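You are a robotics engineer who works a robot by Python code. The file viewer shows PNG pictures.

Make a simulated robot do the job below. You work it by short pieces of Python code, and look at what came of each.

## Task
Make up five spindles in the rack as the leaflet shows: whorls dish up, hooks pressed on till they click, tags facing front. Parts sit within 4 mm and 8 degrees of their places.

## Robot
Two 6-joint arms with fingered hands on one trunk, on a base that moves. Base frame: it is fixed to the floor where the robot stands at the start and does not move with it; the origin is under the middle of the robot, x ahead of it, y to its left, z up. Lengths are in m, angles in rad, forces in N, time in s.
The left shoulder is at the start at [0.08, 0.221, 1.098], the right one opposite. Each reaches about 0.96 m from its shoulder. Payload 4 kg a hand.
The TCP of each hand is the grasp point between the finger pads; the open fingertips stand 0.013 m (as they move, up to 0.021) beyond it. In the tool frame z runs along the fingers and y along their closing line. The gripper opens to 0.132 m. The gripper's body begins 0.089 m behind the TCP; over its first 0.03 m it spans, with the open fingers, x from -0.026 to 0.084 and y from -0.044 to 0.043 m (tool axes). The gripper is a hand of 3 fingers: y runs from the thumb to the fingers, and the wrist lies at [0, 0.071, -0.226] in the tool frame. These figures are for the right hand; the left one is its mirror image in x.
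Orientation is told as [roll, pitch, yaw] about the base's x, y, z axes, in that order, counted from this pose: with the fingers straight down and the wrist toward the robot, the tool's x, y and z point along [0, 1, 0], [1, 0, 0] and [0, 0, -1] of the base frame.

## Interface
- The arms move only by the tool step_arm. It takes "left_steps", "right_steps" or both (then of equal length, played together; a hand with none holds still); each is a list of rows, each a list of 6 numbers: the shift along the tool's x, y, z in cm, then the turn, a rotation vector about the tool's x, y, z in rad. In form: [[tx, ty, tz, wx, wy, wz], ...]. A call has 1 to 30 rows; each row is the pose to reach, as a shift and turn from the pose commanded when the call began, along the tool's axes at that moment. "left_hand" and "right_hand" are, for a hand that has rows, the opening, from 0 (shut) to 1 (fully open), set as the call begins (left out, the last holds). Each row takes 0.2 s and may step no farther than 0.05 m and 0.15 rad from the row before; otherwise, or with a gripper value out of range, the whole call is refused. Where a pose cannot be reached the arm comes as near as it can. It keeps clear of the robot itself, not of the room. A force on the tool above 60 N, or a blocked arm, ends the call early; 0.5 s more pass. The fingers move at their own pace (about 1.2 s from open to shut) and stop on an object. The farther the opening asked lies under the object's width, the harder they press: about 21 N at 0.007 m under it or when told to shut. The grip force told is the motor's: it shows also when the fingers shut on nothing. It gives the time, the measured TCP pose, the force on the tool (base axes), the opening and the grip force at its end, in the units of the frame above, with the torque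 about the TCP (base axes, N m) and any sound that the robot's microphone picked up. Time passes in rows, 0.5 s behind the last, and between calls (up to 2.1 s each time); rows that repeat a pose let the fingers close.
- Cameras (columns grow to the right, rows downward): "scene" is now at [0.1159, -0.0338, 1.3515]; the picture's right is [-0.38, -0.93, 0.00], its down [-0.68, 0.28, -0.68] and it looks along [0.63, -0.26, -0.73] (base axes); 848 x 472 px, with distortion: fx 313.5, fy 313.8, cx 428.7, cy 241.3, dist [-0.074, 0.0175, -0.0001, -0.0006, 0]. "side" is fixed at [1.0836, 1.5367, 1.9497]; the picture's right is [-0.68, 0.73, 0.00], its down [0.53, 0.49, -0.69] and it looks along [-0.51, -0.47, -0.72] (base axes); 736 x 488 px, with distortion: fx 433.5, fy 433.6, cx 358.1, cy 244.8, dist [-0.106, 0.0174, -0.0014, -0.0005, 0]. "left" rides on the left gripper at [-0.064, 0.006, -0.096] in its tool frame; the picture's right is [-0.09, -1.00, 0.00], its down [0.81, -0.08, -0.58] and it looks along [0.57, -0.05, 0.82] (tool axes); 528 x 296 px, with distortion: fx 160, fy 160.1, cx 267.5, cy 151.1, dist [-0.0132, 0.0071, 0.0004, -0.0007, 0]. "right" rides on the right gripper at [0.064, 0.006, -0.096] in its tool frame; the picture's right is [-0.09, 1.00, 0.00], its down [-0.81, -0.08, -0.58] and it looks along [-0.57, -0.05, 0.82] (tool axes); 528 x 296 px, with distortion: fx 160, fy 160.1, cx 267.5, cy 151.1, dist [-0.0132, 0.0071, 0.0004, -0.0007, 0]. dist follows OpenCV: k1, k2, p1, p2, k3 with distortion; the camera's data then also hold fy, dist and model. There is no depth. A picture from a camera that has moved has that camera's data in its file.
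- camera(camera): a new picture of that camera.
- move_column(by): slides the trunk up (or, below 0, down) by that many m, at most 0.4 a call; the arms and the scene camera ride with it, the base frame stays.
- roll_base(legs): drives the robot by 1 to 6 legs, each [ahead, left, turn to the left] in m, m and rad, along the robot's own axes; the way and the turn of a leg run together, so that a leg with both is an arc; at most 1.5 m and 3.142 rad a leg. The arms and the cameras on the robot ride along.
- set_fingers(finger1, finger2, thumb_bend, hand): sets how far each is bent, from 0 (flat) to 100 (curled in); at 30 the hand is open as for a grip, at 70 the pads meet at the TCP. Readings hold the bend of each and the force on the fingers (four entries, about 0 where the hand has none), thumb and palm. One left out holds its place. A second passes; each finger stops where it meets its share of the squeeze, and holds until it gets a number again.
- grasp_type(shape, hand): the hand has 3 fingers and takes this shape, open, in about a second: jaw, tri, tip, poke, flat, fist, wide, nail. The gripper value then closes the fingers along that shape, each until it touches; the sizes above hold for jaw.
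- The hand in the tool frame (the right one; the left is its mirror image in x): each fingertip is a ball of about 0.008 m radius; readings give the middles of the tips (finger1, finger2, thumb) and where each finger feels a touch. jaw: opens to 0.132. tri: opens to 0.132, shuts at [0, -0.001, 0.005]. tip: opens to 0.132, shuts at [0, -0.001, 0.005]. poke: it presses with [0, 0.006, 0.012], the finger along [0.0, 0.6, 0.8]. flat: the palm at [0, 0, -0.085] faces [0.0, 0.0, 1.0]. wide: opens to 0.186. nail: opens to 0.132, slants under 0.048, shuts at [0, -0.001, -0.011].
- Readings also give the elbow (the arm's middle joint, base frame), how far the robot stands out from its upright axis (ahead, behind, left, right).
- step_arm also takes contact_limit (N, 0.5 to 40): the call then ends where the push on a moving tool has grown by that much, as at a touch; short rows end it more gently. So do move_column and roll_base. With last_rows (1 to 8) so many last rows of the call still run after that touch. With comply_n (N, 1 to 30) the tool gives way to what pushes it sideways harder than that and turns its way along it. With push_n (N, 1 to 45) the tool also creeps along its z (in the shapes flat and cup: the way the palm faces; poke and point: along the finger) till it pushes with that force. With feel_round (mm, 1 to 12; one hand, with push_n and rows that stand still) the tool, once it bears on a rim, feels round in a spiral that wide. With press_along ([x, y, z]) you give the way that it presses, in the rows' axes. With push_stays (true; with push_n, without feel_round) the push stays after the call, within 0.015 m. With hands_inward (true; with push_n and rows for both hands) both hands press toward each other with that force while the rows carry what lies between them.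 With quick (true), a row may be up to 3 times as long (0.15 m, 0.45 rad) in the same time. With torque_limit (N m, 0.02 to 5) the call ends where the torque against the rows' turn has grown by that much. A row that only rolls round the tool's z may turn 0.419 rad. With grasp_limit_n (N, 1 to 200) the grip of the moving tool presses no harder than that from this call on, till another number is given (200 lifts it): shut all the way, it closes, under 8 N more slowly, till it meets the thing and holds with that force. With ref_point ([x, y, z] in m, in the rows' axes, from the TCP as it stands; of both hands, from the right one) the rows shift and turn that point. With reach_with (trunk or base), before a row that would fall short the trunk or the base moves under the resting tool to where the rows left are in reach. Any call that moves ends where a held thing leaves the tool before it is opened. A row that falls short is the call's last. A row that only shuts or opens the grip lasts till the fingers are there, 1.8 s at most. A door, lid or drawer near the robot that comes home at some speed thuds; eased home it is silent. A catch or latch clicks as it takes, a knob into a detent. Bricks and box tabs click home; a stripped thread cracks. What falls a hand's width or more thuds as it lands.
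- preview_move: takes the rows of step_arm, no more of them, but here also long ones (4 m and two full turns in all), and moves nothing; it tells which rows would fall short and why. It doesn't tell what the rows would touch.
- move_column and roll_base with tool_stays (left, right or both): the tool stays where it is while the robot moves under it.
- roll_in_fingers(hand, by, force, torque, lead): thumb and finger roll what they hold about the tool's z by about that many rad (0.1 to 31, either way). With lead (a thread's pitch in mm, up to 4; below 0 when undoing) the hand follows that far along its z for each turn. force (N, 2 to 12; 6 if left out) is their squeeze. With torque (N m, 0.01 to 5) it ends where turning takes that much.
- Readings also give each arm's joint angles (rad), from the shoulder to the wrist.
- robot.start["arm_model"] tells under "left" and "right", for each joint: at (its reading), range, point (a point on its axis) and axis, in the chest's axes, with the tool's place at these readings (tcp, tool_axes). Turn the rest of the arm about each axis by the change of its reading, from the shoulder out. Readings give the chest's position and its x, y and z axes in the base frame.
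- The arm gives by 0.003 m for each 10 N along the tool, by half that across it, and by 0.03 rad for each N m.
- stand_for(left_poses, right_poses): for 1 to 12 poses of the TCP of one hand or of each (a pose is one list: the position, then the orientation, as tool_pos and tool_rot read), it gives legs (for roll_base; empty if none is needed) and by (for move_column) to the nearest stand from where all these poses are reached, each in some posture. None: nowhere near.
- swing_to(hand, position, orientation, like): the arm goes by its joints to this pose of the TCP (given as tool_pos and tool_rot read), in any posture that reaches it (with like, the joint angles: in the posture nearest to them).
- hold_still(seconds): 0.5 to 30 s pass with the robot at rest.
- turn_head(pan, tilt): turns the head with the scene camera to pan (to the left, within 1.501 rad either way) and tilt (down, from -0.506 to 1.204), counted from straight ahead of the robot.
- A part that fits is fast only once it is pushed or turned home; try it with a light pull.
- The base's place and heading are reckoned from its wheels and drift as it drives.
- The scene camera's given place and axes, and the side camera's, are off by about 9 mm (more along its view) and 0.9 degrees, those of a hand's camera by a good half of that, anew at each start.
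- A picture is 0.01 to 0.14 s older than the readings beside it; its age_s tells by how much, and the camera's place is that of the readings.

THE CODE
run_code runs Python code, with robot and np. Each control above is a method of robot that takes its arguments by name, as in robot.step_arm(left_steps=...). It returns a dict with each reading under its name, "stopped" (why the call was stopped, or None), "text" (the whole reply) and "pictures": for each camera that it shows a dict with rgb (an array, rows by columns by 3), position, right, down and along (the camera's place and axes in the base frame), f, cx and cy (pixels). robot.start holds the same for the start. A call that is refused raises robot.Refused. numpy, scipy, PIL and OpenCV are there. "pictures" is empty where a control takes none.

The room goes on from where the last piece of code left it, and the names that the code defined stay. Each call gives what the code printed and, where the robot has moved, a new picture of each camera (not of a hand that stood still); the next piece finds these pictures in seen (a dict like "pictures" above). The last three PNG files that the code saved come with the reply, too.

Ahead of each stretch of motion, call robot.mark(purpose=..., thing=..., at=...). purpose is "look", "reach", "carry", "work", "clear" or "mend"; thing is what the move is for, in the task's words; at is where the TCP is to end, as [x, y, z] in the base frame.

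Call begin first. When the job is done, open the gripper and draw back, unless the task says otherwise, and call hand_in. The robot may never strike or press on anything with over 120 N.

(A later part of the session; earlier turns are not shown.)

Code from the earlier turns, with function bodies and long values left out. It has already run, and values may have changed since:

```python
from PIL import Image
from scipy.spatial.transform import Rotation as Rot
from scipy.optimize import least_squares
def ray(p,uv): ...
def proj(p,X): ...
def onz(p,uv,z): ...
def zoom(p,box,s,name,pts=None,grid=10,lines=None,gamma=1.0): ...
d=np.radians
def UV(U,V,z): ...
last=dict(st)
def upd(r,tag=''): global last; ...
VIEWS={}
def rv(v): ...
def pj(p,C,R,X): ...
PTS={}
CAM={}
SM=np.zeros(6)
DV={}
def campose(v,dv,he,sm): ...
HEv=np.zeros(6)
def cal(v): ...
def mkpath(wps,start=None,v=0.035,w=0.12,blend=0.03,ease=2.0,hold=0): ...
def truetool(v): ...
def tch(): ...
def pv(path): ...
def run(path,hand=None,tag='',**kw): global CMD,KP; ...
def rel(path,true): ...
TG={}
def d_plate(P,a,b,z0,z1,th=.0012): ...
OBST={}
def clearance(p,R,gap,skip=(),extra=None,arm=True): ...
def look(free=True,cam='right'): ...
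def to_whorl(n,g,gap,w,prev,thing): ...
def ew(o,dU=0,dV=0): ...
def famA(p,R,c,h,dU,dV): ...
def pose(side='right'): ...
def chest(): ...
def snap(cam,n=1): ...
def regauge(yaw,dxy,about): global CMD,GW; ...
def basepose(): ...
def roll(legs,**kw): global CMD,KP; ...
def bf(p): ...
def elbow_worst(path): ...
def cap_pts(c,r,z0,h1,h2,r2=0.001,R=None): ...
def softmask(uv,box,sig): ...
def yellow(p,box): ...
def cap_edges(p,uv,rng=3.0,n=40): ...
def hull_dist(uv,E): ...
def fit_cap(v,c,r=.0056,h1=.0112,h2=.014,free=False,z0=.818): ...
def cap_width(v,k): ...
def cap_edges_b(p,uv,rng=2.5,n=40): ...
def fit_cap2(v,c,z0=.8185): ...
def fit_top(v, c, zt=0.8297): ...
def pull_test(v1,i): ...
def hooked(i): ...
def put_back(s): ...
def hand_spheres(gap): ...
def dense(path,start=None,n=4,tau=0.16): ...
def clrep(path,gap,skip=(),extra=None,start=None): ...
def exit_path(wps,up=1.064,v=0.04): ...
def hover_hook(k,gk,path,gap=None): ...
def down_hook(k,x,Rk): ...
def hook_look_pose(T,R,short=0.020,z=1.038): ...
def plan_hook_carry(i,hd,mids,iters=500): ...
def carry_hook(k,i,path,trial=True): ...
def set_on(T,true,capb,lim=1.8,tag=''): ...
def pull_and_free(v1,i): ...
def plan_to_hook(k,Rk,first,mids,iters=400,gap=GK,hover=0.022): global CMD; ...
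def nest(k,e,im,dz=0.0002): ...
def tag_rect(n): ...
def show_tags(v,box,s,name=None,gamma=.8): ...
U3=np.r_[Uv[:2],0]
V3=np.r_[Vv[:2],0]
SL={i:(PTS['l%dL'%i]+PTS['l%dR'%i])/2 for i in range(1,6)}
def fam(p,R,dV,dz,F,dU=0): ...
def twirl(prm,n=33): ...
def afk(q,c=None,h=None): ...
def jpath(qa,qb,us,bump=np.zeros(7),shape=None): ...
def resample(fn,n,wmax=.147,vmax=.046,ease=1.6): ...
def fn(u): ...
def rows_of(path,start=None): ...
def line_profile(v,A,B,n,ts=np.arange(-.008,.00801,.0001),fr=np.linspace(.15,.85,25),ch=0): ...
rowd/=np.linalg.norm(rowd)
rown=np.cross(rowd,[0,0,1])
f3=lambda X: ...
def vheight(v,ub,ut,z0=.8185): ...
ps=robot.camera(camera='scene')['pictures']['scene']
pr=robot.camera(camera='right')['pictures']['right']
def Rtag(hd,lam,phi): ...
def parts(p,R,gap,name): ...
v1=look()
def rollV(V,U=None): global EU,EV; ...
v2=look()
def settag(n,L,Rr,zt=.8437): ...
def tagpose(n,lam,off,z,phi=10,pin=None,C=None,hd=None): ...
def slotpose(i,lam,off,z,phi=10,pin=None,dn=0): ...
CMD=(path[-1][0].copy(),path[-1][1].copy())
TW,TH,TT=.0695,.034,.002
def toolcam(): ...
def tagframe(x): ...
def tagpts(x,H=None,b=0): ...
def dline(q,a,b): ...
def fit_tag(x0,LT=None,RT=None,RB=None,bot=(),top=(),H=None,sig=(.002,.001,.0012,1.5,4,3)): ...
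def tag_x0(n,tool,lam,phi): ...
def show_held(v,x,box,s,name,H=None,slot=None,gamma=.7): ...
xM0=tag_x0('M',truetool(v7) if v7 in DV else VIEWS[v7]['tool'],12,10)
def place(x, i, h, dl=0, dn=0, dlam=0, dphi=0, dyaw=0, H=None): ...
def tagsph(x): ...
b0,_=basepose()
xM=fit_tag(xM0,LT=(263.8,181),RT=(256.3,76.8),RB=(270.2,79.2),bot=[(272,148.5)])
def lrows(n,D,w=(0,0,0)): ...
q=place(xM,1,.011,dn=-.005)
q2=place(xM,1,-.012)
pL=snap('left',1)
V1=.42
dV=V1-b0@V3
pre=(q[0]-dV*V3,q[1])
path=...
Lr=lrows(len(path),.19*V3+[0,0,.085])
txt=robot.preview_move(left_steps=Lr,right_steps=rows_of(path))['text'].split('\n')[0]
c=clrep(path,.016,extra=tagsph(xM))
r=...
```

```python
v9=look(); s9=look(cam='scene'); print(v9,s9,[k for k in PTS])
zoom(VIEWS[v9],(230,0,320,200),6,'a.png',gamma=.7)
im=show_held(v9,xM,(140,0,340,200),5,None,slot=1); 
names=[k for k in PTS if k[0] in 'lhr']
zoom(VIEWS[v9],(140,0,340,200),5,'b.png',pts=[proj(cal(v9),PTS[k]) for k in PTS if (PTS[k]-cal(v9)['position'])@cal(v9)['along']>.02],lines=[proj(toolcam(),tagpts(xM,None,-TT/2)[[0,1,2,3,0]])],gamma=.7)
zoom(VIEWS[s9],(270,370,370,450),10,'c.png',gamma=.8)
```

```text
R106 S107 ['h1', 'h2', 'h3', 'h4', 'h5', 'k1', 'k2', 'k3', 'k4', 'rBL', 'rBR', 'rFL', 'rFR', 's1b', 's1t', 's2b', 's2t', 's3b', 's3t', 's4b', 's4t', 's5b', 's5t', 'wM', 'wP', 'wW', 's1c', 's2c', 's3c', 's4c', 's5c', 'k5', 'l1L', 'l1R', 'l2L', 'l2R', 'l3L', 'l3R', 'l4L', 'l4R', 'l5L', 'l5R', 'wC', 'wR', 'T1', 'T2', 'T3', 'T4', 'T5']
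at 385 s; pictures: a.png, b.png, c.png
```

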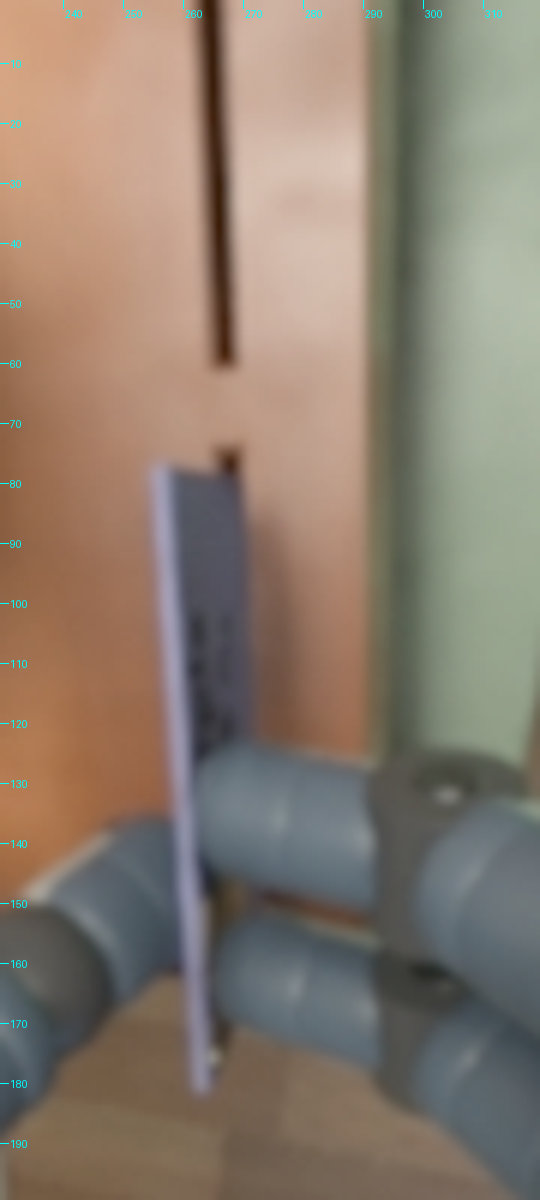

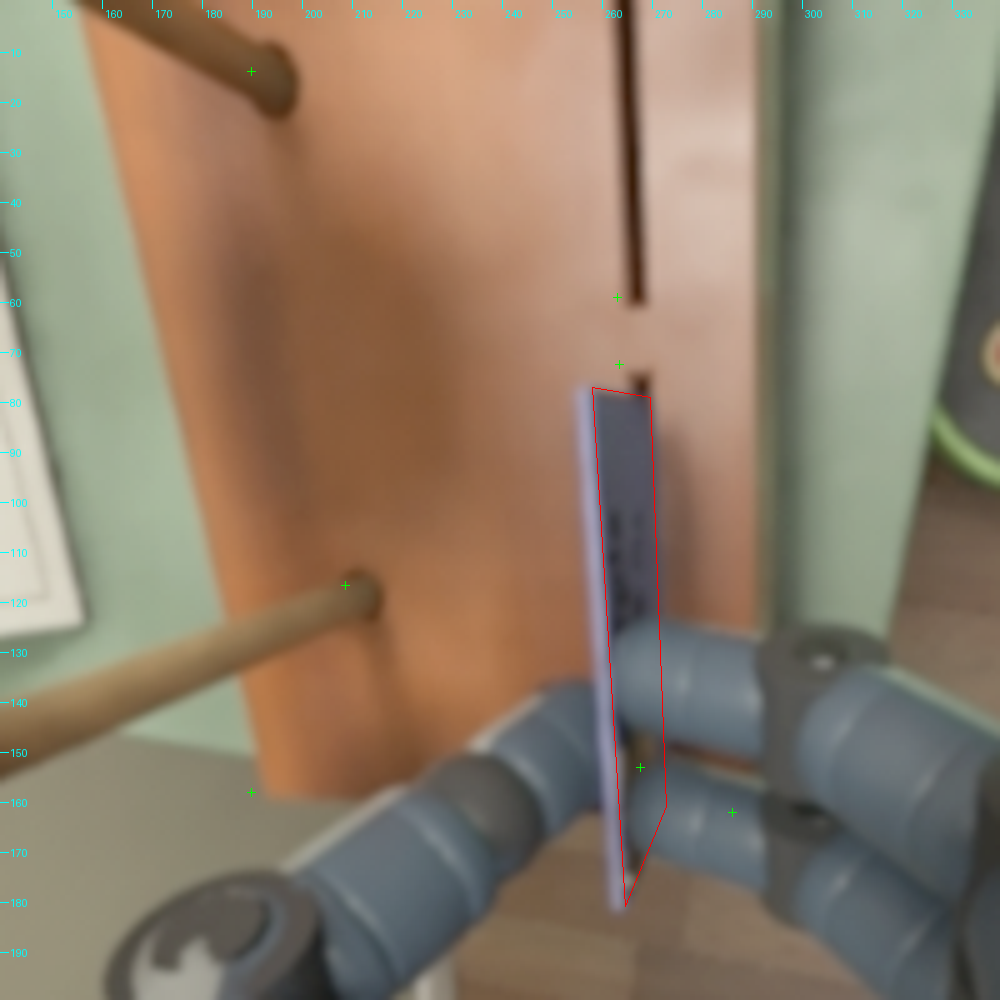

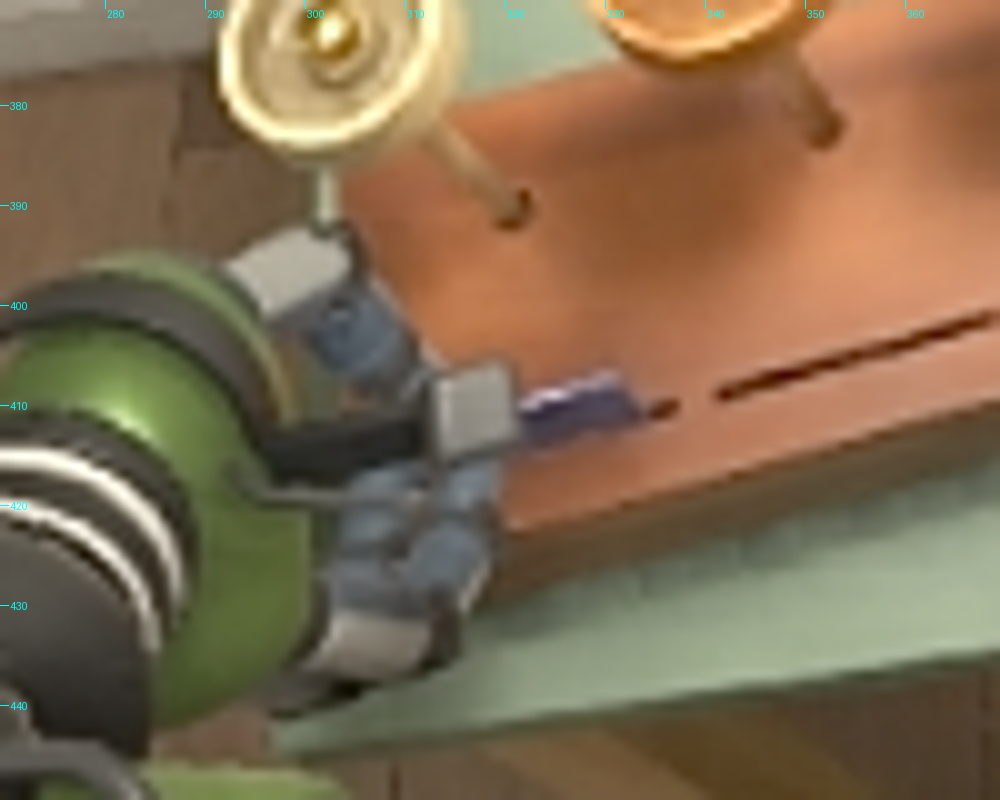

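```python
from scipy.ndimage import map_coordinates, gaussian_filter1d
def lin(v): return (VIEWS[v]['rgb']/255.)
def dark_centre(v,row,u0,w=6,ch=0):
    a=lin(v)[row,:,ch]; u=np.arange(int(round(u0))-w,int(round(u0))+w+1); s=a[u]; bg=np.interp(u,[u[0]+.5,u[-1]-.5],[s[:2].mean(),s[-2:].mean()]); dk=np.clip(1-s/bg,0,None); dk2=np.where(dk>.1*dk.max(),dk,0)
    return (dk2*u).sum()/dk2.sum(), dk.sum()/dk.max()
def edge(v,A,B,f=lambda c:c[...,0]-c[...,2],half=0):
    # place between A and B where the colour measure crosses half way
    A,B=np.array(A,float),np.array(B,float); tt=np.linspace(0,1,81); e=(B-A)/np.linalg.norm(B-A); nn=np.array([-e[1],e[0]]); I=f(lin(v))
    s=np.mean([map_coordinates(I,((A+o*nn)[None]+tt[:,None]*(B-A)).T[::-1],order=3) for o in np.arange(-half,half+.1)],0)
    lo,hi=s[:8].mean(),s[-8:].mean(); return A+(B-A)*np.clip((s-hi)/(lo-hi),0,1).mean()
def bright_centre(v,row,u0,w=4):
    a=lin(v)[row,:,2]; u=np.arange(int(round(u0))-w,int(round(u0))+w+1); s=a[u]; uu=np.linspace(u[0],u[-1],161); ss=map_coordinates(a,[uu],order=3); k=ss.argmax(); L=ss[:k].min() if k else ss[0]; Rr=ss[k:].min()
    l=uu[:k+1][ss[:k+1]>(ss[k]+L)/2][0]; r_=uu[k:][ss[k:]>(ss[k]+Rr)/2][-1]; return (l+r_)/2,r_-l
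for row in (2,12,22,32,42,52,57): print(row,np.round(dark_centre(v9,row,264.6+row*.038),2),end=' | ')
print(); print('l2L',edge(v9,(266.7,56),(267,66),lambda c:c[...,0]),'l1R',edge(v9,(267.4,69),(267.6,77.5),lambda c:c[...,0]))
for row in (82,92,102,112,120): print(row,np.round(edge(v9,(266+row*.035-2.8,row),(274+row*.035-2.8,row),half=1),2),end=' | ')
print()
for row in (80,90,100,110,120,130,140,150,160,170,178): print(row,np.round(bright_centre(v9,row,256.5+(row-77)*.062),2),end=' | ')
print(); print('right end',[np.round(edge(v9,(u,73),(u,82),half=0),2) for u in (256.5,260,262,264)],'left end',edge(v9,(262.8,177),(263.2,186)))
```

```text
2 [264.54   4.66] | 12 [264.97   4.37] | 22 [265.26   4.56] | 32 [265.81   4.32] | 42 [266.13   4.37] | 52 [266.58   4.17] | 57 [266.7    4.02] | 
l2L [266.8388  60.6262] l1R [267.5253  74.3245]
82 [270.04  82.  ] | 92 [270.98  92.  ] | 102 [271.29 102.  ] | 112 [271.89 112.  ] | 120 [272.2 120. ] | 
80 [256.38   3.45] | 90 [256.95   3.4 ] | 100 [257.65   3.3 ] | 110 [258.48   3.35] | 120 [259.2   3.6] | 130 [259.5   2.9] | 140 [260.35   2.9 ] | 150 [261.3   3.5] | 160 [261.8   3.2] | 170 [262.48   3.55] | 178 [262.92   3.05] | 
right end [array([256.5 ,  76.95]), array([260.  ,  77.64]), array([262.  ,  77.85]), array([264.  ,  78.04])] left end [263.008  181.6806]
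at 385 s; pictures: none, as the robot has not moved
```

```python
def locate2(v,obs,lines=(),st=.004,sr=.003,sz=.0015):
    p=VIEWS[v]; X=np.array([PTS[n] for n in obs]); U_=np.array([o[0] for o in obs.values()]); S_=np.array([np.broadcast_to(o[1],2) for o in obs.values()])
    LA,LB=PTS['l1L'],PTS['l5R']
    def f(y):
        C,Q=campose(v,y,HEv,SM); r=list(((pj(p,C,Q,X)-U_)/S_).ravel())
        pp=dict(p); pp['position']=C; pp['right'],pp['down'],pp['along']=Q.T
        for uv in lines: r.append((onz(pp,uv,SL[1][2])-SL[3])[:2]@rown[:2]/.00015)
        return np.r_[r,y/np.array([st,st,sz,sr,sr,sr])]
    s=least_squares(f,np.zeros(6),x_scale=.001,loss='soft_l1',f_scale=2); DV[v]=s.x; CAM[v]=campose(v,s.x,HEv,SM); t_,Q=truetool(v)
    print('res',np.round(s.fun[:-6],1).tolist(),'true-cmd (l,n,z) mm',np.round(1000*(t_-p['cmd'][0])@WR,1),'mrad',np.round(1000*Rot.from_matrix(Q@p['cmd'][1].T).as_rotvec()@WR,1))
WR=np.c_[np.r_[rowd[:2],0],np.r_[rown[:2],0],[0,0,1]]
print([(k,np.round(1000*(PTS[k]-SL[3])@WR,1).tolist()) for k in PTS if k[0]=='l'])
ln=[(dark_centre(v9,row,264.6+row*.038)[0],row) for row in (2,12,22,32,42,52,57)]
locate2(v9,{'l2L':((266.84,60.6),(.5,.35)),'l1R':((267.55,74.3),(.5,.35)),'h1':((212,118.3),.9),'h2':((193.3,15.8),1.),'rBL':((193.5,159.2),.9)},ln)
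topM=[(bright_centre(v9,row,256.5+(row-77)*.062)[0],row) for row in (80,90,100,110,150,160,170,178)]
botM=[tuple(edge(v9,(266+row*.035-2.8,row),(274+row*.035-2.8,row),half=1)) for row in (86,92,102,112,120)]
def tagstate(x,v,i,H=None):
    t_,Q=truetool(v); P=(t_+tagpts(x,H)@Q.T-SL[i])@WR*1000; print('corners LT RT RB LB (along, back, up) mm',np.round(P,1).tolist()); return P
for H in (.030,.034,.038):
    xx=fit_tag(xM0,LT=(263.1,181.7),RT=(256.2,76.9),RB=(270.3,78.8),bot=botM,top=topM,H=H); tagstate(xx,v9,1,H)
    t_,Q=truetool(v9); print(np.round(proj(cal(s9),t_+tagpts(xx,H)[[1,2]]@Q.T)-proj(cal(s9),PTS['l1R']),1).tolist())
print('seen', np.array([(329.7,406.7),(333.2,411)])-(336.9,410))
```

```text
[('l1L', [200.7, -0.2, -0.0]), ('l1R', [128.2, -0.1, 0.1]), ('l2L', [118.3, -0.3, -0.0]), ('l2R', [46.0, -0.3, 0.0]), ('l3L', [36.3, -0.1, -0.0]), ('l3R', [-36.3, 0.1, 0.0]), ('l4L', [-45.8, 0.0, -0.0]), ('l4R', [-118.3, -0.0, 0.0]), ('l5L', [-127.3, -0.1, 0.0]), ('l5R', [-201.0, -0.1, 0.0])]
res [1.0, 0.4, 0.2, -0.3, -0.0, -0.1, 0.8, -0.3, -0.9, 0.1, -0.5, -0.4, 0.2, -0.4, 0.1, 0.0, 0.5] true-cmd (l,n,z) mm [-1.5  3.5 -0. ] mrad [-0.3  0.2  0.8]
tag in tool [13.6 -5.2 -2.5] [13.2 14.   0.9] res [ 0.1 -1.1 -0.1  0.6  0.2 -0.2 -0.5  0.2 -0.   0.5  0.6 -0.1  0.2  0.2 -0.3 -0.8 -0.2 -0.2  0.1  2.5  0.1  2.6  0.4  0.8  1.   0.3]
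corners LT RT RB LB (along, back, up) mm [[37.5, -2.9, 45.8], [-32.0, -2.8, 45.9], [-32.1, -4.3, 15.9], [37.4, -4.4, 15.8]]
[[-6.0, -2.8], [-3.0, 0.8]]
tag in tool [13.7 -5.2 -2.7] [13.  12.2  0.4] res [ 0.2 -1.  -0.2  0.5  0.3 -0.1 -0.5  0.1 -0.1  0.5  0.5 -0.1  0.2  0.2 -0.3 -0.7 -0.2 -0.2  0.1  2.2  0.1  2.7  0.2  0.7  0.6  0.1]
corners LT RT RB LB (along, back, up) mm [[37.5, -2.9, 45.9], [-32.0, -2.9, 46.2], [-32.2, -3.5, 12.2], [37.3, -3.6, 11.9]]
[[-6.1, -2.8], [-2.6, 0.8]]
tag in tool [13.7 -5.2 -2.8] [12.9 10.9  0.1] res [ 0.2 -1.  -0.2  0.4  0.3 -0.  -0.5  0.1 -0.1  0.5  0.5 -0.1  0.2  0.1 -0.3 -0.7 -0.1 -0.1  0.2  1.9  0.1  2.7  0.1  0.6  0.2  0. ]
corners LT RT RB LB (along, back, up) mm [[37.5, -3.0, 46.0], [-32.0, -3.0, 46.5], [-32.3, -2.8, 8.5], [37.2, -2.8, 8.0]]
[[-6.1, -2.8], [-2.2, 0.8]]
seen [[-7.2 -3.3]
 [-3.7  1. ]]
at 385 s; pictures: none, as the robot has not moved
```

```python
xM=fit_tag(xM0,LT=(263.1,181.7),RT=(256.2,76.9),RB=(270.3,78.8),bot=botM,top=topM,H=.035); TH=.035
t_,Q=truetool(v9); regauge(0,t_-CMD[0],CMD[0])
tgt=place(xM,1,.0035); path=rel(mkpath([tgt],start=(t_,Q),v=.004,w=.03,ease=1.5,hold=1),(t_,Q)); print(len(path),pv(path))
r=run(path,tag='over slot 1'); tch()
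v10=look(); zoom(VIEWS[v10],(180,0,320,200),6,'a.png',gamma=.7,pts=[proj(cal(v10),PTS[k]) for k in ('l1R','l2L','h1','h2','rBL')])
```

```text
tag in tool [13.7 -5.2 -2.7] [13.  11.9  0.3] res [ 0.2 -1.  -0.2  0.5  0.3 -0.1 -0.5  0.1 -0.1  0.5  0.5 -0.1  0.2  0.2 -0.3 -0.7 -0.2 -0.1  0.2  2.1  0.1  2.7  0.2  0.7  0.5  0.1]
GW yaw mrad 0.0 shift at TCP mm [ 1.4 -1.5  0. ]
5 every row is in reach
[over slot 1] t 386.8 stop  | pos [0.7765 0.1658 0.8944] err mm [-1.8 -3.1  0.9] mrad [1. 2. 1.] F [0.2, 0.1, -0.3] T [0.0, -0.01, -0.01] gap 0.0032 grip 6.1
touch [[0.0114, -0.004, 0.0017], [-0.0121, -0.0038, 0.0014], [-0.0001, -0.0045, 0.0025]] tips [[0.0114, 0.0016, 0.0009], [-0.0121, 0.0013, 0.0003], [-0.0002, -0.0122, 0.0036]] ff [3.2, 3.0, 0.1, 0.0, 6.3, 0.0] gap 0.0032 grip 6.1
at 387 s; pictures: scene, right, side, a.png
```

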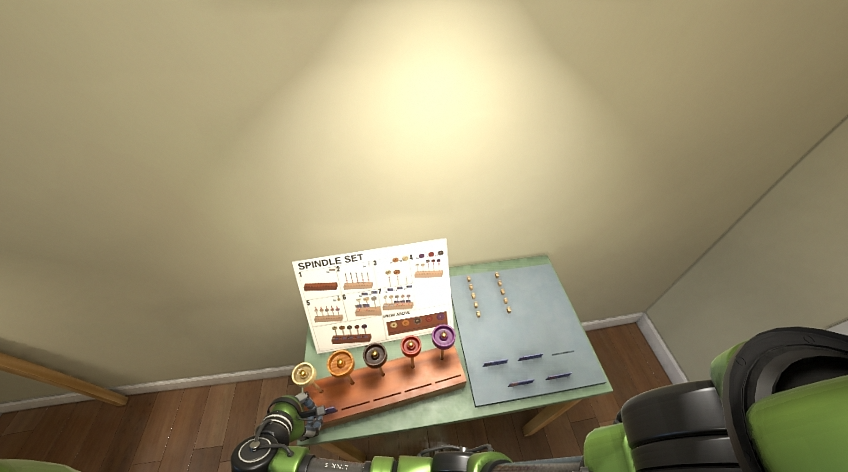

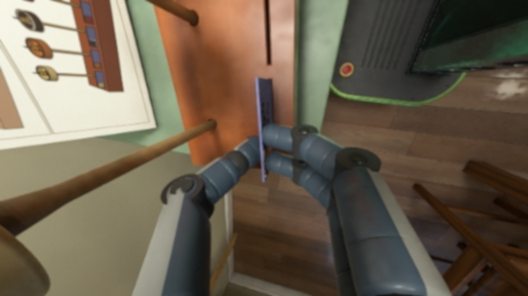

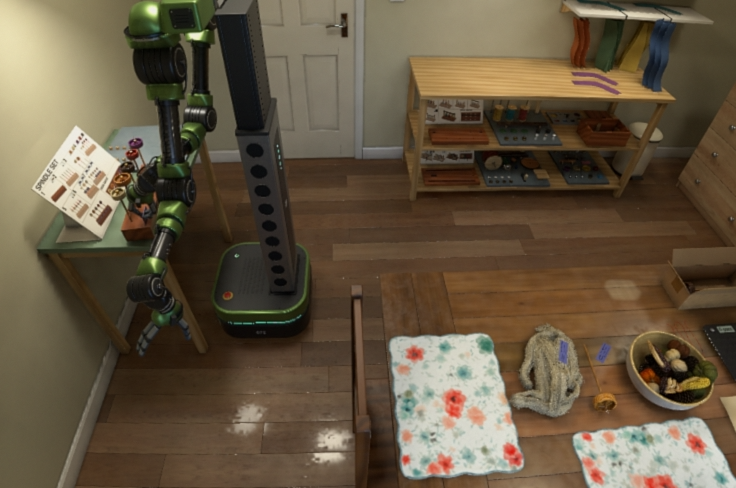

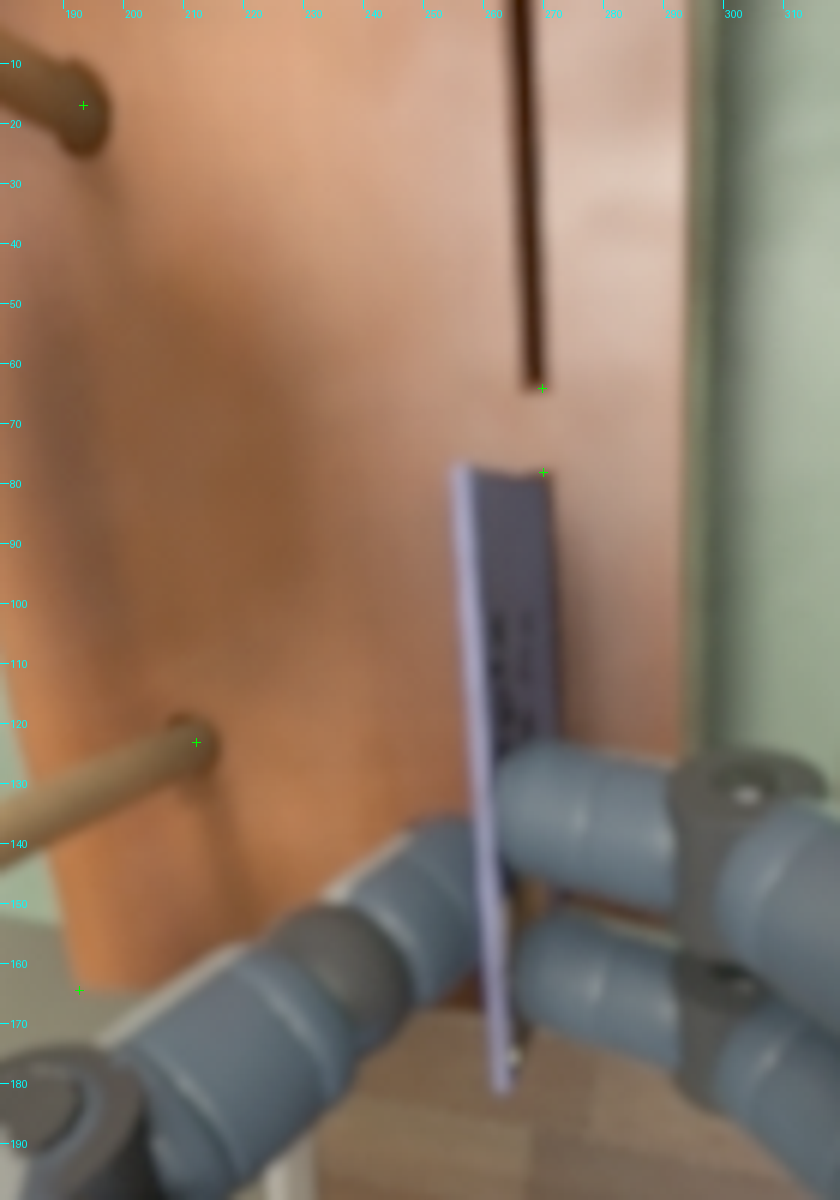

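```python
def slot_obs(v,i,rows=None):
    # the neighbour slot on the right (top of the picture): its line and its near end
    p=cal(v); e=proj(p,PTS['l%dL'%(i+1)]); o=proj(p,PTS['l%dL'%(i+1)]-.03*WR[:,0]); sl=(e[0]-o[0])/(e[1]-o[1])
    rows=rows or range(3,int(e[1])-5,9); ln=[]
    for row in rows:
        u=dark_centre(v,row,e[0]+sl*(row-e[1]),w=8)[0]; ln.append((dark_centre(v,row,u)[0],row))
    k=np.polyfit([a[1] for a in ln],[a[0] for a in ln],1); E_=edge(v,(np.polyval(k,e[1]-6),e[1]-6),(np.polyval(k,e[1]+6),e[1]+6),lambda c:c[...,0]); E_=edge(v,(np.polyval(k,E_[1]-5),E_[1]-5),(np.polyval(k,E_[1]+5),E_[1]+5),lambda c:c[...,0])
    return ln,E_
ln,E_=slot_obs(v10,1); print(np.round(ln,1).tolist(),E_)
locate2(v10,{'l2L':(tuple(E_),(.5,.3)),'h1':((211.7,123.2),.9),'h2':((192.6,17.8),1.),'rBL':((192.4,164.6),.9)},ln,st=.002,sr=.002,sz=.001)
print([np.round(bright_centre(v10,row,256.5+(row-77)*.062)[0]-bright_centre(v9,row,256.5+(row-77)*.062)[0],2) for row in (80,100,160,178)])
P=tagstate(xM,v10,1)
```

```text
[[266.2, 3.0], [266.6, 12.0], [267.0, 21.0], [267.4, 30.0], [267.7, 39.0], [268.1, 48.0], [268.5, 57.0]] [268.7898  64.2405]
res [0.7, 0.2, 0.1, 0.0, 0.1, -0.6, 0.0, -0.0, 0.3, -0.0, -0.2, -0.2, -0.1, 0.0, 0.0] true-cmd (l,n,z) mm [ 0.  -0.5  0. ] mrad [ 0.  -0.1 -0.2]
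[np.float64(0.02), np.float64(0.0), np.float64(0.0), np.float64(-0.02)]
corners LT RT RB LB (along, back, up) mm [[33.8, -0.4, 38.8], [-35.7, -0.5, 38.8], [-35.7, -0.5, 3.8], [33.8, -0.5, 3.8]]
at 387 s; pictures: none, as the robot has not moved
```

```python
def insert(x,v,i,hs=(.003,.002,.0005,-.001,-.003,-.005,-.007,-.009,-.011,-.0125),lim=2.):
    tr=truetool(v); path=rel([place(x,i,h) for h in hs],tr); z0=CMD[0][2]; h0_=(tr[0]+tr[1]@tagpts(x)[2:].mean(0))[2]-SL[i][2]
    robot.mark(purpose='carry',thing=NAME[i]+' tag',at=bf(path[-2][0]))
    r=run(path,tag='insert %d'%i,contact_limit=lim); print('h now',round(1000*(h0_+CMD[0][2]-z0),1),r['stopped']); tch(); return r
NAME={1:'maple',2:'cherry',3:'walnut',4:'padauk',5:'purple'}
r=insert(xM,v10,1)
v11=look(free=False); zoom(VIEWS[v11],(180,0,320,200),6,'a.png',gamma=.7)
```

```text
[insert 1] t 389.4 stop stopped in row 10 (right hand): the force on the tool change | pos [0.7786 0.1664 0.8835] err mm [-0.1 -2.2  6.1] mrad [ 1.  3. -0.] F [0.1, 0.2, 2.5] T [0.0, -0.02, 0.02] gap 0.0039 grip 4.1
h now -6.4 stopped in row 10 (right hand): the force on the tool changed by as much as was asked; the commanded pose now lies on the row's line, as far along as the tool got
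touch [[0.0109, -0.0048, 0.002], [-0.0118, -0.0042, 0.0031], [-0.0002, -0.0063, 0.0034]] tips [[0.013, 0.0014, 0.001], [-0.012, 0.0019, 0.0006], [-0.0002, -0.0126, 0.0045]] ff [2.0, 2.3, 0.0, 0.1, 4.1, 0.0] gap 0.0039 grip 4.1
at 389 s; pictures: scene, right, side, a.png
```

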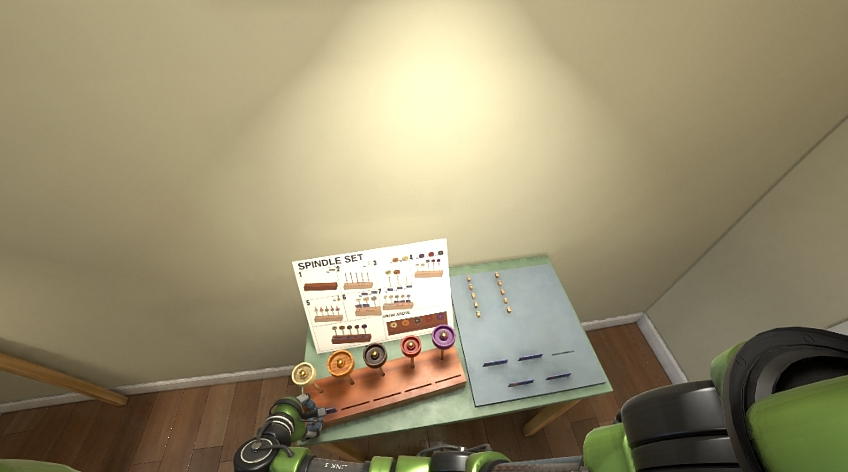

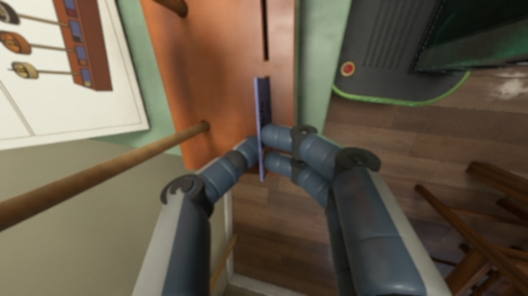

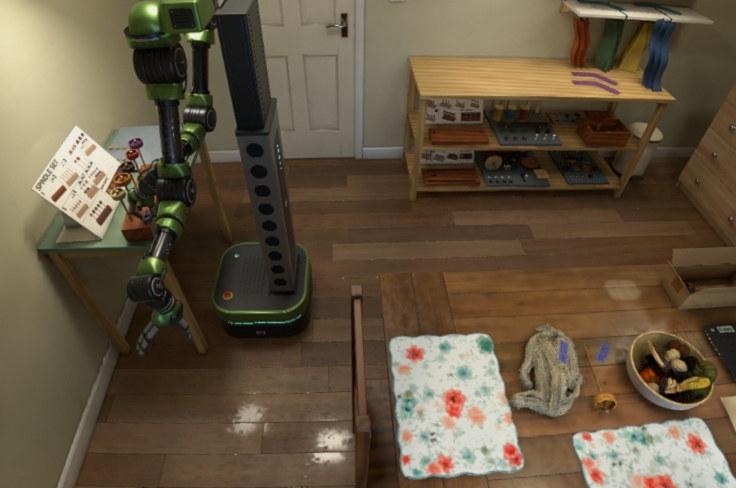

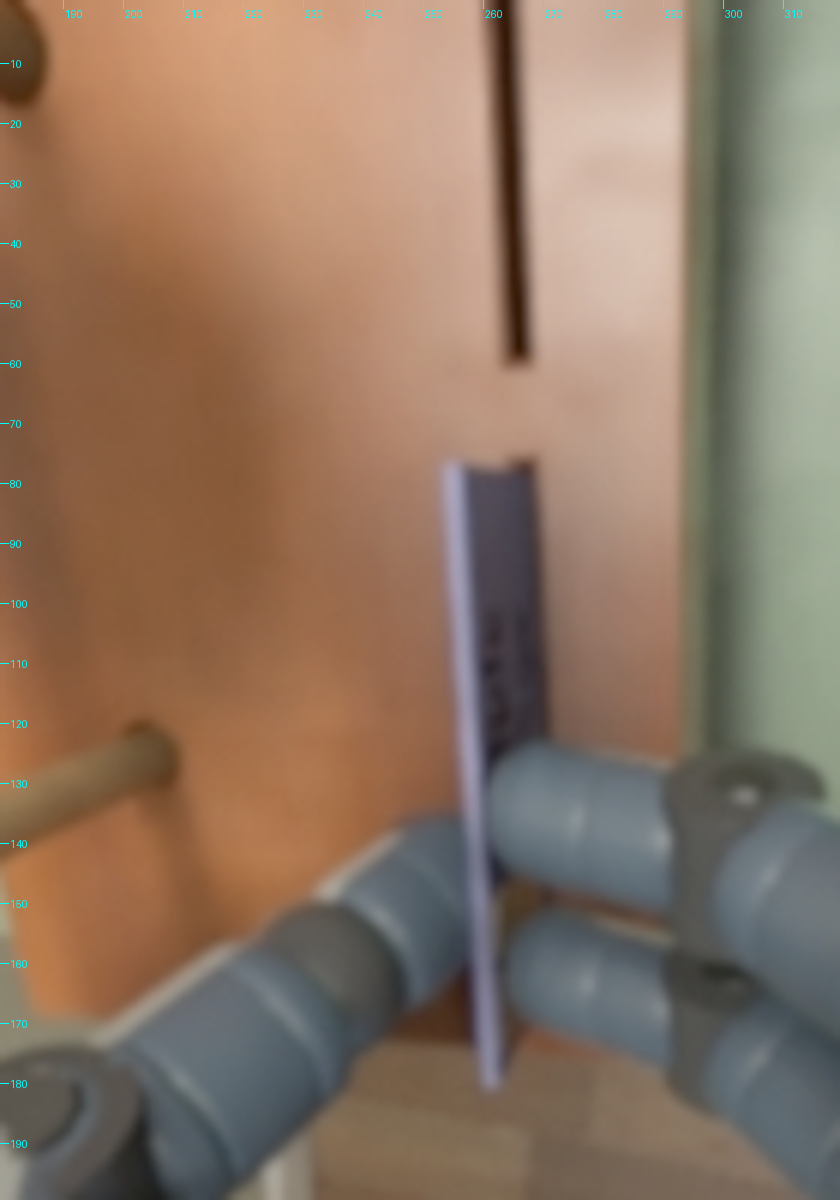

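```python
ln,E_=slot_obs(v11,1); print(np.round(ln,1).tolist(),E_)
locate2(v11,{'l2L':(tuple(E_),(.5,.3)),'h1':((204.3,125.5),.9),'h2':((181.6,7.8),1.5),'rBL':((185.8,169.6),.9)},ln,st=.002,sr=.003,sz=.002)
def prof(v,rows,u0,sl):
    uu=np.arange(-6,22,.5); I=lin(v); return uu,np.array([[map_coordinates(I[...,c],[np.full_like(uu,row),u0+sl*(row-77)+uu],order=3) for c in range(3)] for row in rows]).mean(0)
import matplotlib; matplotlib.use('Agg')
```

```text
[[263.4, 3.0], [263.8, 12.0], [264.3, 21.0], [264.6, 30.0], [264.9, 39.0], [265.4, 48.0]] [265.9414  60.0679]
res [1.0, 0.3, 0.5, -0.5, -0.1, -0.1, -0.9, -0.5, -0.1, -0.2, -0.4, 0.0, 0.4, 0.0] true-cmd (l,n,z) mm [ 0.3 -0.1 -2.6] mrad [ 0.   0.1 -0.7]
Traceback (most recent call last):
  File "code196", line 5, in <module>
    import matplotlib; matplotlib.use('Agg')
    ^^^^^^^^^^^^^^^^^
ModuleNotFoundError: No module named 'matplotlib'
at 389 s; pictures: none, as the robot has not moved
```

```python
def prof(v,rows,sl=.055):
    u0=np.mean([bright_centre(v,row,256+(row-77)*.062)[0]-sl*(row-77) for row in rows]); uu=np.arange(-5,21,1.); I=lin(v)
    return u0,uu,np.array([[map_coordinates(I[...,c],[np.full_like(uu,row),u0+sl*(row-77)+uu],order=3) for c in range(3)] for row in rows]).mean(0)
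np.set_printoptions(linewidth=220)
for v in (v9,v10,v11):
    u0,uu,P=prof(v,range(83,97)); print(v,round(u0,2)); print(np.round(255*P[:,10:]).astype(int))
print(uu[10:])
ims=[zoom(VIEWS[v],(245,55,285,130),10,None,gamma=.6) for v in (v9,v10,v11)]
W_=Image.new('RGB',(1200,750)); [W_.paste(im,(400*k,0)) for k,im in enumerate(ims)]; W_.save('a.png')
zoom(VIEWS[v9],(10,0,150,110),9,'b.png',gamma=1.2)
zoom(pr,(90,110,200,185),11,'c.png',gamma=1.0)
```

```text
R106 256.25
[[ 51  52  52  53  53  53  53  55  65  84 101 108 111 114 119 126]
 [ 53  53  53  53  53  53  53  51  54  65  73  76  77  80  84  89]
 [ 61  62  63  64  64  64  64  61  60  63  64  62  62  65  68  73]]
R108 256.26
[[ 52  51  51  51  51  50  50  49  48  50  67  93 110 117 122 127]
 [ 49  48  48  48  48  48  47  47  44  40  49  68  80  86  90  94]
 [ 58  58  58  58  59  59  58  57  51  43  44  58  68  72  75  79]]
R109 255.02
[[ 48  47  46  44  42  40  38  38  48  75 105 121 125 128 130 133]
 [ 42  41  40  39  38  36  34  32  36  55  79  91  93  95  98 100]
 [ 51  50  49  48  47  45  42  37  36  49  68  77  79  80  83  85]]
[ 5.  6.  7.  8.  9. 10. 11. 12. 13. 14. 15. 16. 17. 18. 19. 20.]
at 389 s; pictures: a.png, b.png, c.png
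```

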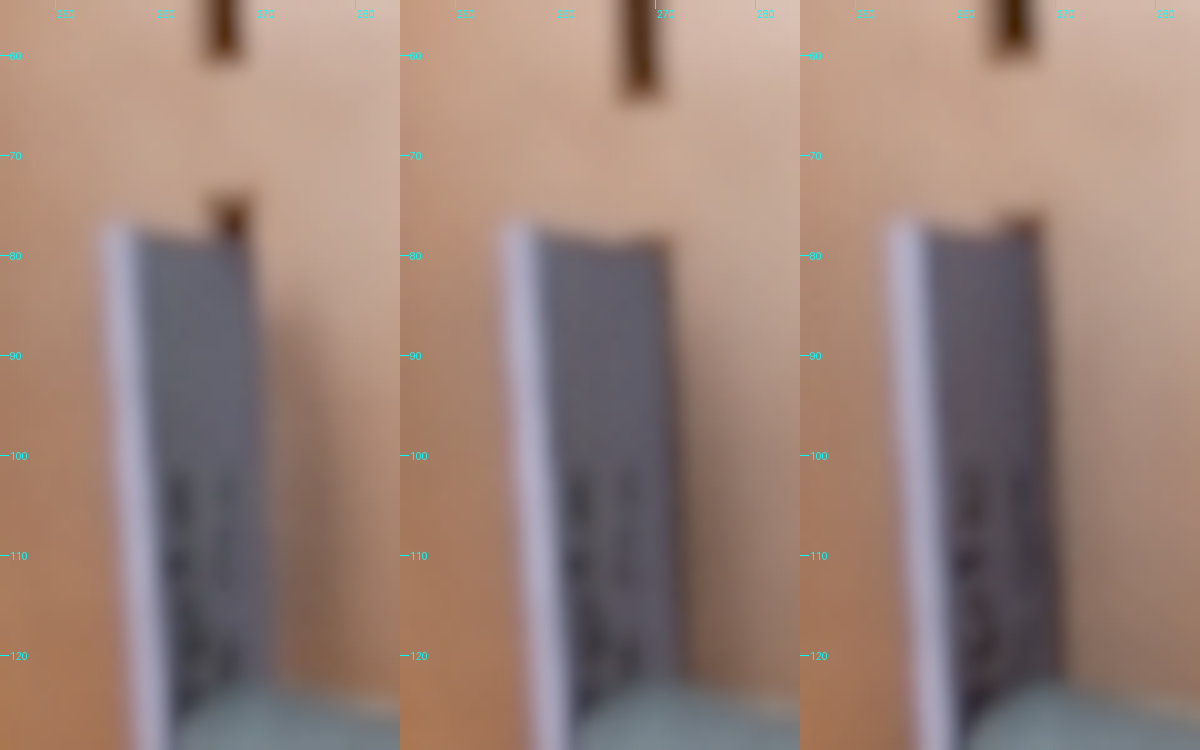

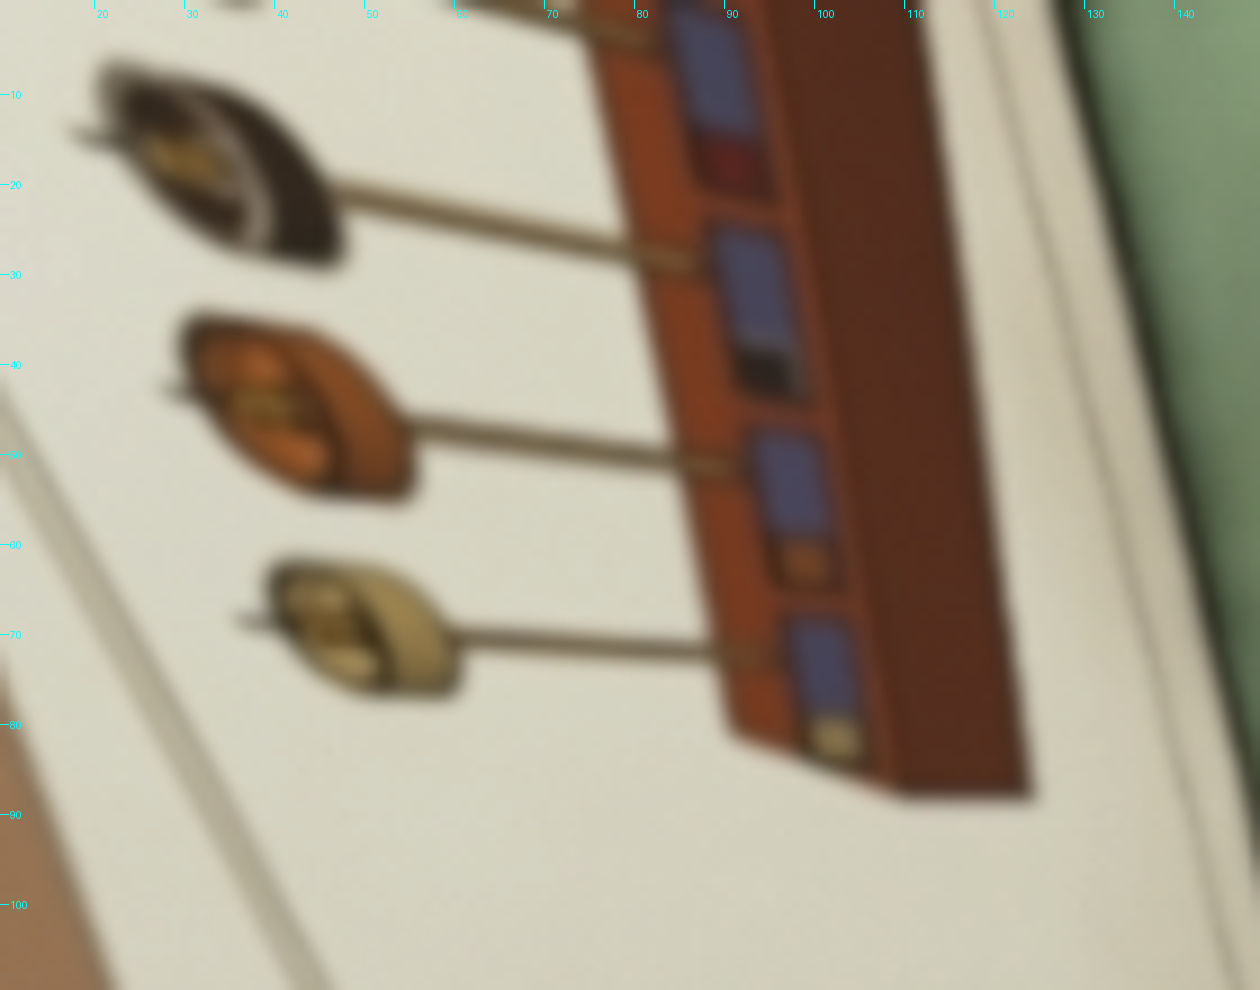

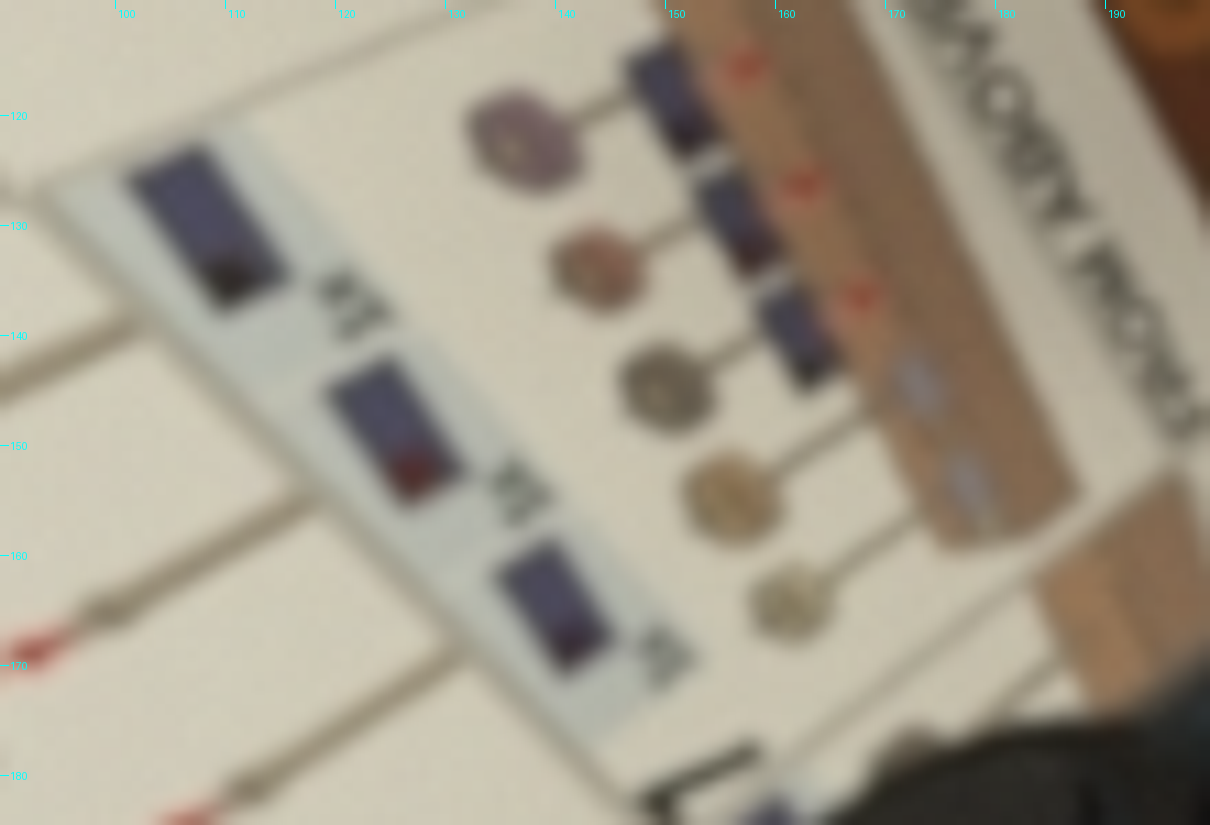

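```python
t_,Q=truetool(v11); print('top over rack',np.round(1000*((t_+tagpts(xM)[:2]@Q.T)[:,2]-SL[1][2]),1))
for v,o,e_ in ((v1,{'C_R':(343.8,67.5),'R_L':(349,9.5)},0*U3),(v2,{'C_R':(327.8,232.8),'C_L':(323.5,281.5),'R_L':(329,203.5)},.0035*V3-.001*U3)):
    print({k:np.round([(onz(cal(v),uv,.8437)+e_)@U3,(onz(cal(v),uv,.8437)+e_)@V3],4).tolist() for k,uv in o.items()})
print({n:[np.round([a@U3,a@V3],4).tolist() for a in TG[n]] for n in 'CR'})
PIN=np.array([0,-.0055,.0022]); Vs=(.26,.28,.30,.32,.34)
for n,i in zip('CWRP',range(2,6)):
    for lam in (0,5,10,15,20):
        off=.015; cl=min(clearance(*slotpose(i,lam,off,z,phi=11),.02,skip=('rack',),arm=False) for z in (.878,.885,.893))
        print(n,lam,'clear %4.1f%s'%(1000*cl[0],cl[1]),'pick',[round(float(min(fam(*tagpose(n,lam,off,z,phi=11),V-.476,0,'B') for z in (.835,.89))),2) for V in Vs],'slot',[round(float(fam(*slotpose(i,lam,off,.885,phi=11),V-.476,0,'B')),2) for V in Vs])
```

```text
top over rack [26. 26.]
{'C_R': [0.4578, 0.0989], 'R_L': [0.4577, 0.0584]}
{'C_R': [0.4578, 0.0947], 'C_L': [0.4577, 0.1675], 'R_L': [0.4593, 0.0576]}
{'C': [[0.455, 0.1688], [0.4556, 0.0991]], 'R': [[0.4574, 0.0583], [0.4587, -0.0099]]}
C 0 clear  5.7wC pick [0.37, 0.35, 0.34, 0.33, 0.15] slot [0.01, 0.15, 0.29, 0.42, 0.54]
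C 5 clear  8.2wC pick [0.39, 0.37, 0.35, 0.34, 0.32] slot [-0.13, 0.02, 0.16, 0.3, 0.43]
C 10 clear 11.7wC pick [0.41, 0.39, 0.37, 0.36, 0.35] slot [-0.28, -0.12, 0.03, 0.17, 0.3]
C 15 clear 16.0wC pick [0.45, 0.42, 0.4, 0.38, 0.37] slot [-0.45, -0.27, -0.11, 0.04, 0.18]
C 20 clear 17.8wM pick [0.49, 0.46, 0.44, 0.42, 0.4] slot [-0.7, -0.45, -0.26, -0.1, 0.05]
W 0 clear  8.1wW pick [0.51, 0.49, 0.47, 0.45, 0.35] slot [0.56, 0.62, 0.63, 0.65, 0.66]
W 5 clear 10.7wW pick [0.54, 0.51, 0.49, 0.47, 0.41] slot [0.45, 0.57, 0.61, 0.63, 0.64]
W 10 clear 14.2wW pick [0.57, 0.54, 0.52, 0.49, 0.45] slot [0.33, 0.46, 0.58, 0.61, 0.61]
W 15 clear 16.7wC pick [0.61, 0.58, 0.55, 0.52, 0.47] slot [0.21, 0.34, 0.47, 0.56, 0.56]
W 20 clear 12.5wC pick [0.61, 0.59, 0.56, 0.52, 0.48] slot [0.08, 0.22, 0.35, 0.48, 0.52]
R 0 clear  9.5S4 pick [-1.0, -1.0, -1.0, -1.0, -1.0] slot [0.69, 0.71, 0.73, 0.74, 0.69]
R 5 clear 12.0S4 pick [-0.02, -1.0, -1.0, -1.0, -1.0] slot [0.67, 0.69, 0.7, 0.71, 0.73]
R 10 clear 14.9S4 pick [0.17, -0.04, -1.0, -1.0, -1.0] slot [0.63, 0.64, 0.64, 0.65, 0.67]
R 15 clear 18.1S4 pick [0.32, 0.15, -0.06, -1.0, -1.0] slot [0.59, 0.59, 0.59, 0.6, 0.61]
R 20 clear 15.5wW pick [0.38, 0.29, 0.13, -0.07, -1.0] slot [0.54, 0.55, 0.55, 0.56, 0.57]
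P 0 clear  7.0wP pick [0.21, 0.08, -0.06, -1.0, -1.0] slot [0.7, 0.66, 0.62, 0.58, 0.55]
P 5 clear  9.5wP pick [0.29, 0.18, 0.06, -0.08, -1.0] slot [0.74, 0.7, 0.66, 0.62, 0.58]
P 10 clear 13.0wP pick [0.35, 0.26, 0.16, 0.03, -0.1] slot [0.69, 0.71, 0.7, 0.65, 0.61]
P 15 clear 17.2wP pick [0.4, 0.32, 0.23, 0.13, 0.01] slot [0.64, 0.65, 0.67, 0.69, 0.66]
P 20 clear 19.3wR pick [0.42, 0.36, 0.29, 0.21, 0.11] slot [0.59, 0.6, 0.62, 0.64, 0.66]
at 389 s; pictures: none, as the robot has not moved
```

```python
settag('C',(.4575,.1682),(.4578,.0987)); settag('R',(.4577,.0584),(.4587,-.0111))
LAM={'C':8,'W':10,'R':14,'P':12}
for dU in (0,-.04,-.08,-.12,-.16):
    s=''
    for V in (.22,.25,.28,.31,.34,.37):
        m=[]
        for n,i in zip('CWRP',range(2,6)):
            m.append(min(fam(*tagpose(n,LAM[n],.015,z,phi=11),V-.476,0,'B',dU) for z in (.835,.89))); m.append(fam(*slotpose(i,LAM[n],.015,.885,phi=11),V-.476,0,'B',dU))
        k=int(np.argmin(m)); s+='  %.2f: %5.2f%s'%(V,m[k],'CWRP'[k//2]+'ps'[k%2])
    print(dU,s)
```

```text
0   0.22: -0.59Cs  0.25: -0.30Cs  0.28: -0.06Cs  0.31: -1.00Rp  0.34: -1.00Rp  0.37: -1.00Rp
-0.04   0.22: -0.55Cs  0.25: -0.21Cs  0.28:  0.02Cs  0.31: -1.00Rp  0.34: -1.00Rp  0.37: -1.00Rp
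-0.08   0.22: -9.00Cs  0.25: -0.13Cs  0.28: -0.03Rp  0.31: -1.00Rp  0.34: -1.00Rp  0.37: -1.00Rp
-0.12   0.22: -9.00Cs  0.25: -0.07Cs  0.28: -0.07Rp  0.31: -1.00Rp  0.34: -1.00Rp  0.37: -1.00Rp
-0.16   0.22: -9.00Cs  0.25: -9.00Cs  0.28: -0.09Rp  0.31: -1.00Rp  0.34: -1.00Rp  0.37: -1.00Rp
at 389 s; pictures: none, as the robot has not moved
```

```python
PIN=np.array([0,-.006,.0023]); PHI=11.5
def placed(i): OBST['t%d'%i]=(d_plate,SL[i]+.035*WR[:,0],SL[i]-.035*WR[:,0],.86,.888,.0013)
def exit_tag():
    p,Q=CMD; c=p+Q@PIN; out=[]
    for dl,dn,dz,a in ((0,-.001,.003,0),(0,-.002,.010,1),(0,-.003,.019,3),(-.003,-.008,.026,4),(-.012,-.017,.030,4)):
        Q2=rv(d(a)*WR[:,0]*SGN)@Q; out.append((c+WR@[dl,dn,dz]-Q2@PIN,Q2))
    return out
SGN=1 if ((rv(.1*WR[:,0])@[0,0,1])@WR[:,1])<0 else -1
hC=tagpose('C',8,.015,.882,phi=PHI); b0,_=basepose(); V1=.34; dV=V1-b0@V3; print(f3(b0))
e_=exit_tag(); placed(1)
path=e_+mkpath([(UV(.425,.52,.915),Rtag(-38,10,13)),(UV(.445,.33,.91),Rtag(-42,9,12)),(hC[0]-dV*V3,hC[1])],start=e_[-1],v=.045,w=.1,blend=.06,ease=2.)
clrep(path,.02,skip=('t1',)); clrep(path,.02); print(pv(path))
robot.mark(purpose='clear',thing='maple tag',at=bf(e_[-1][0]))
r=upd(robot.set_fingers(finger1=72,finger2=72,thumb_bend=61,hand='right'),'release'); last.pop('right_touch',None); print(r['right_bend'],r['right_mean force'],r['text'].count('sound')); tch()
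v12=look(free=False); zoom(VIEWS[v12],(200,30,320,200),6,'a.png',gamma=.7)
```

```text
[0.124 0.422 0.   ]
0rack 2rack 7rack 12wM 11wM 11wM 11wM 11wC 11wC 15wC 18wW 23wW 24wR 26wP 24rack 24rack 31rack | margin 0.36 elbow -0.029 rows 17
0rack 2rack 3t1 6t1 10t1 11wM 11wM 11wC 11wC 15wC 18wW 23wW 24wR 26wP 24rack 24rack 31rack | margin 0.36 elbow -0.029 rows 17
every row is in reach
[72.0, 72.0, 62.0] [-0.21, 0.0, 0.77] 0
touch None tips [[0.0118, 0.0042, 0.0023], [-0.0122, 0.0043, 0.0032], [-0.0003, -0.0243, 0.0043]] ff [0.0, 0.1, 0.1, 0.0, 0.0, 0.1] gap 0.0146 grip 0.0
at 390 s; pictures: scene, right, side, a.png
```

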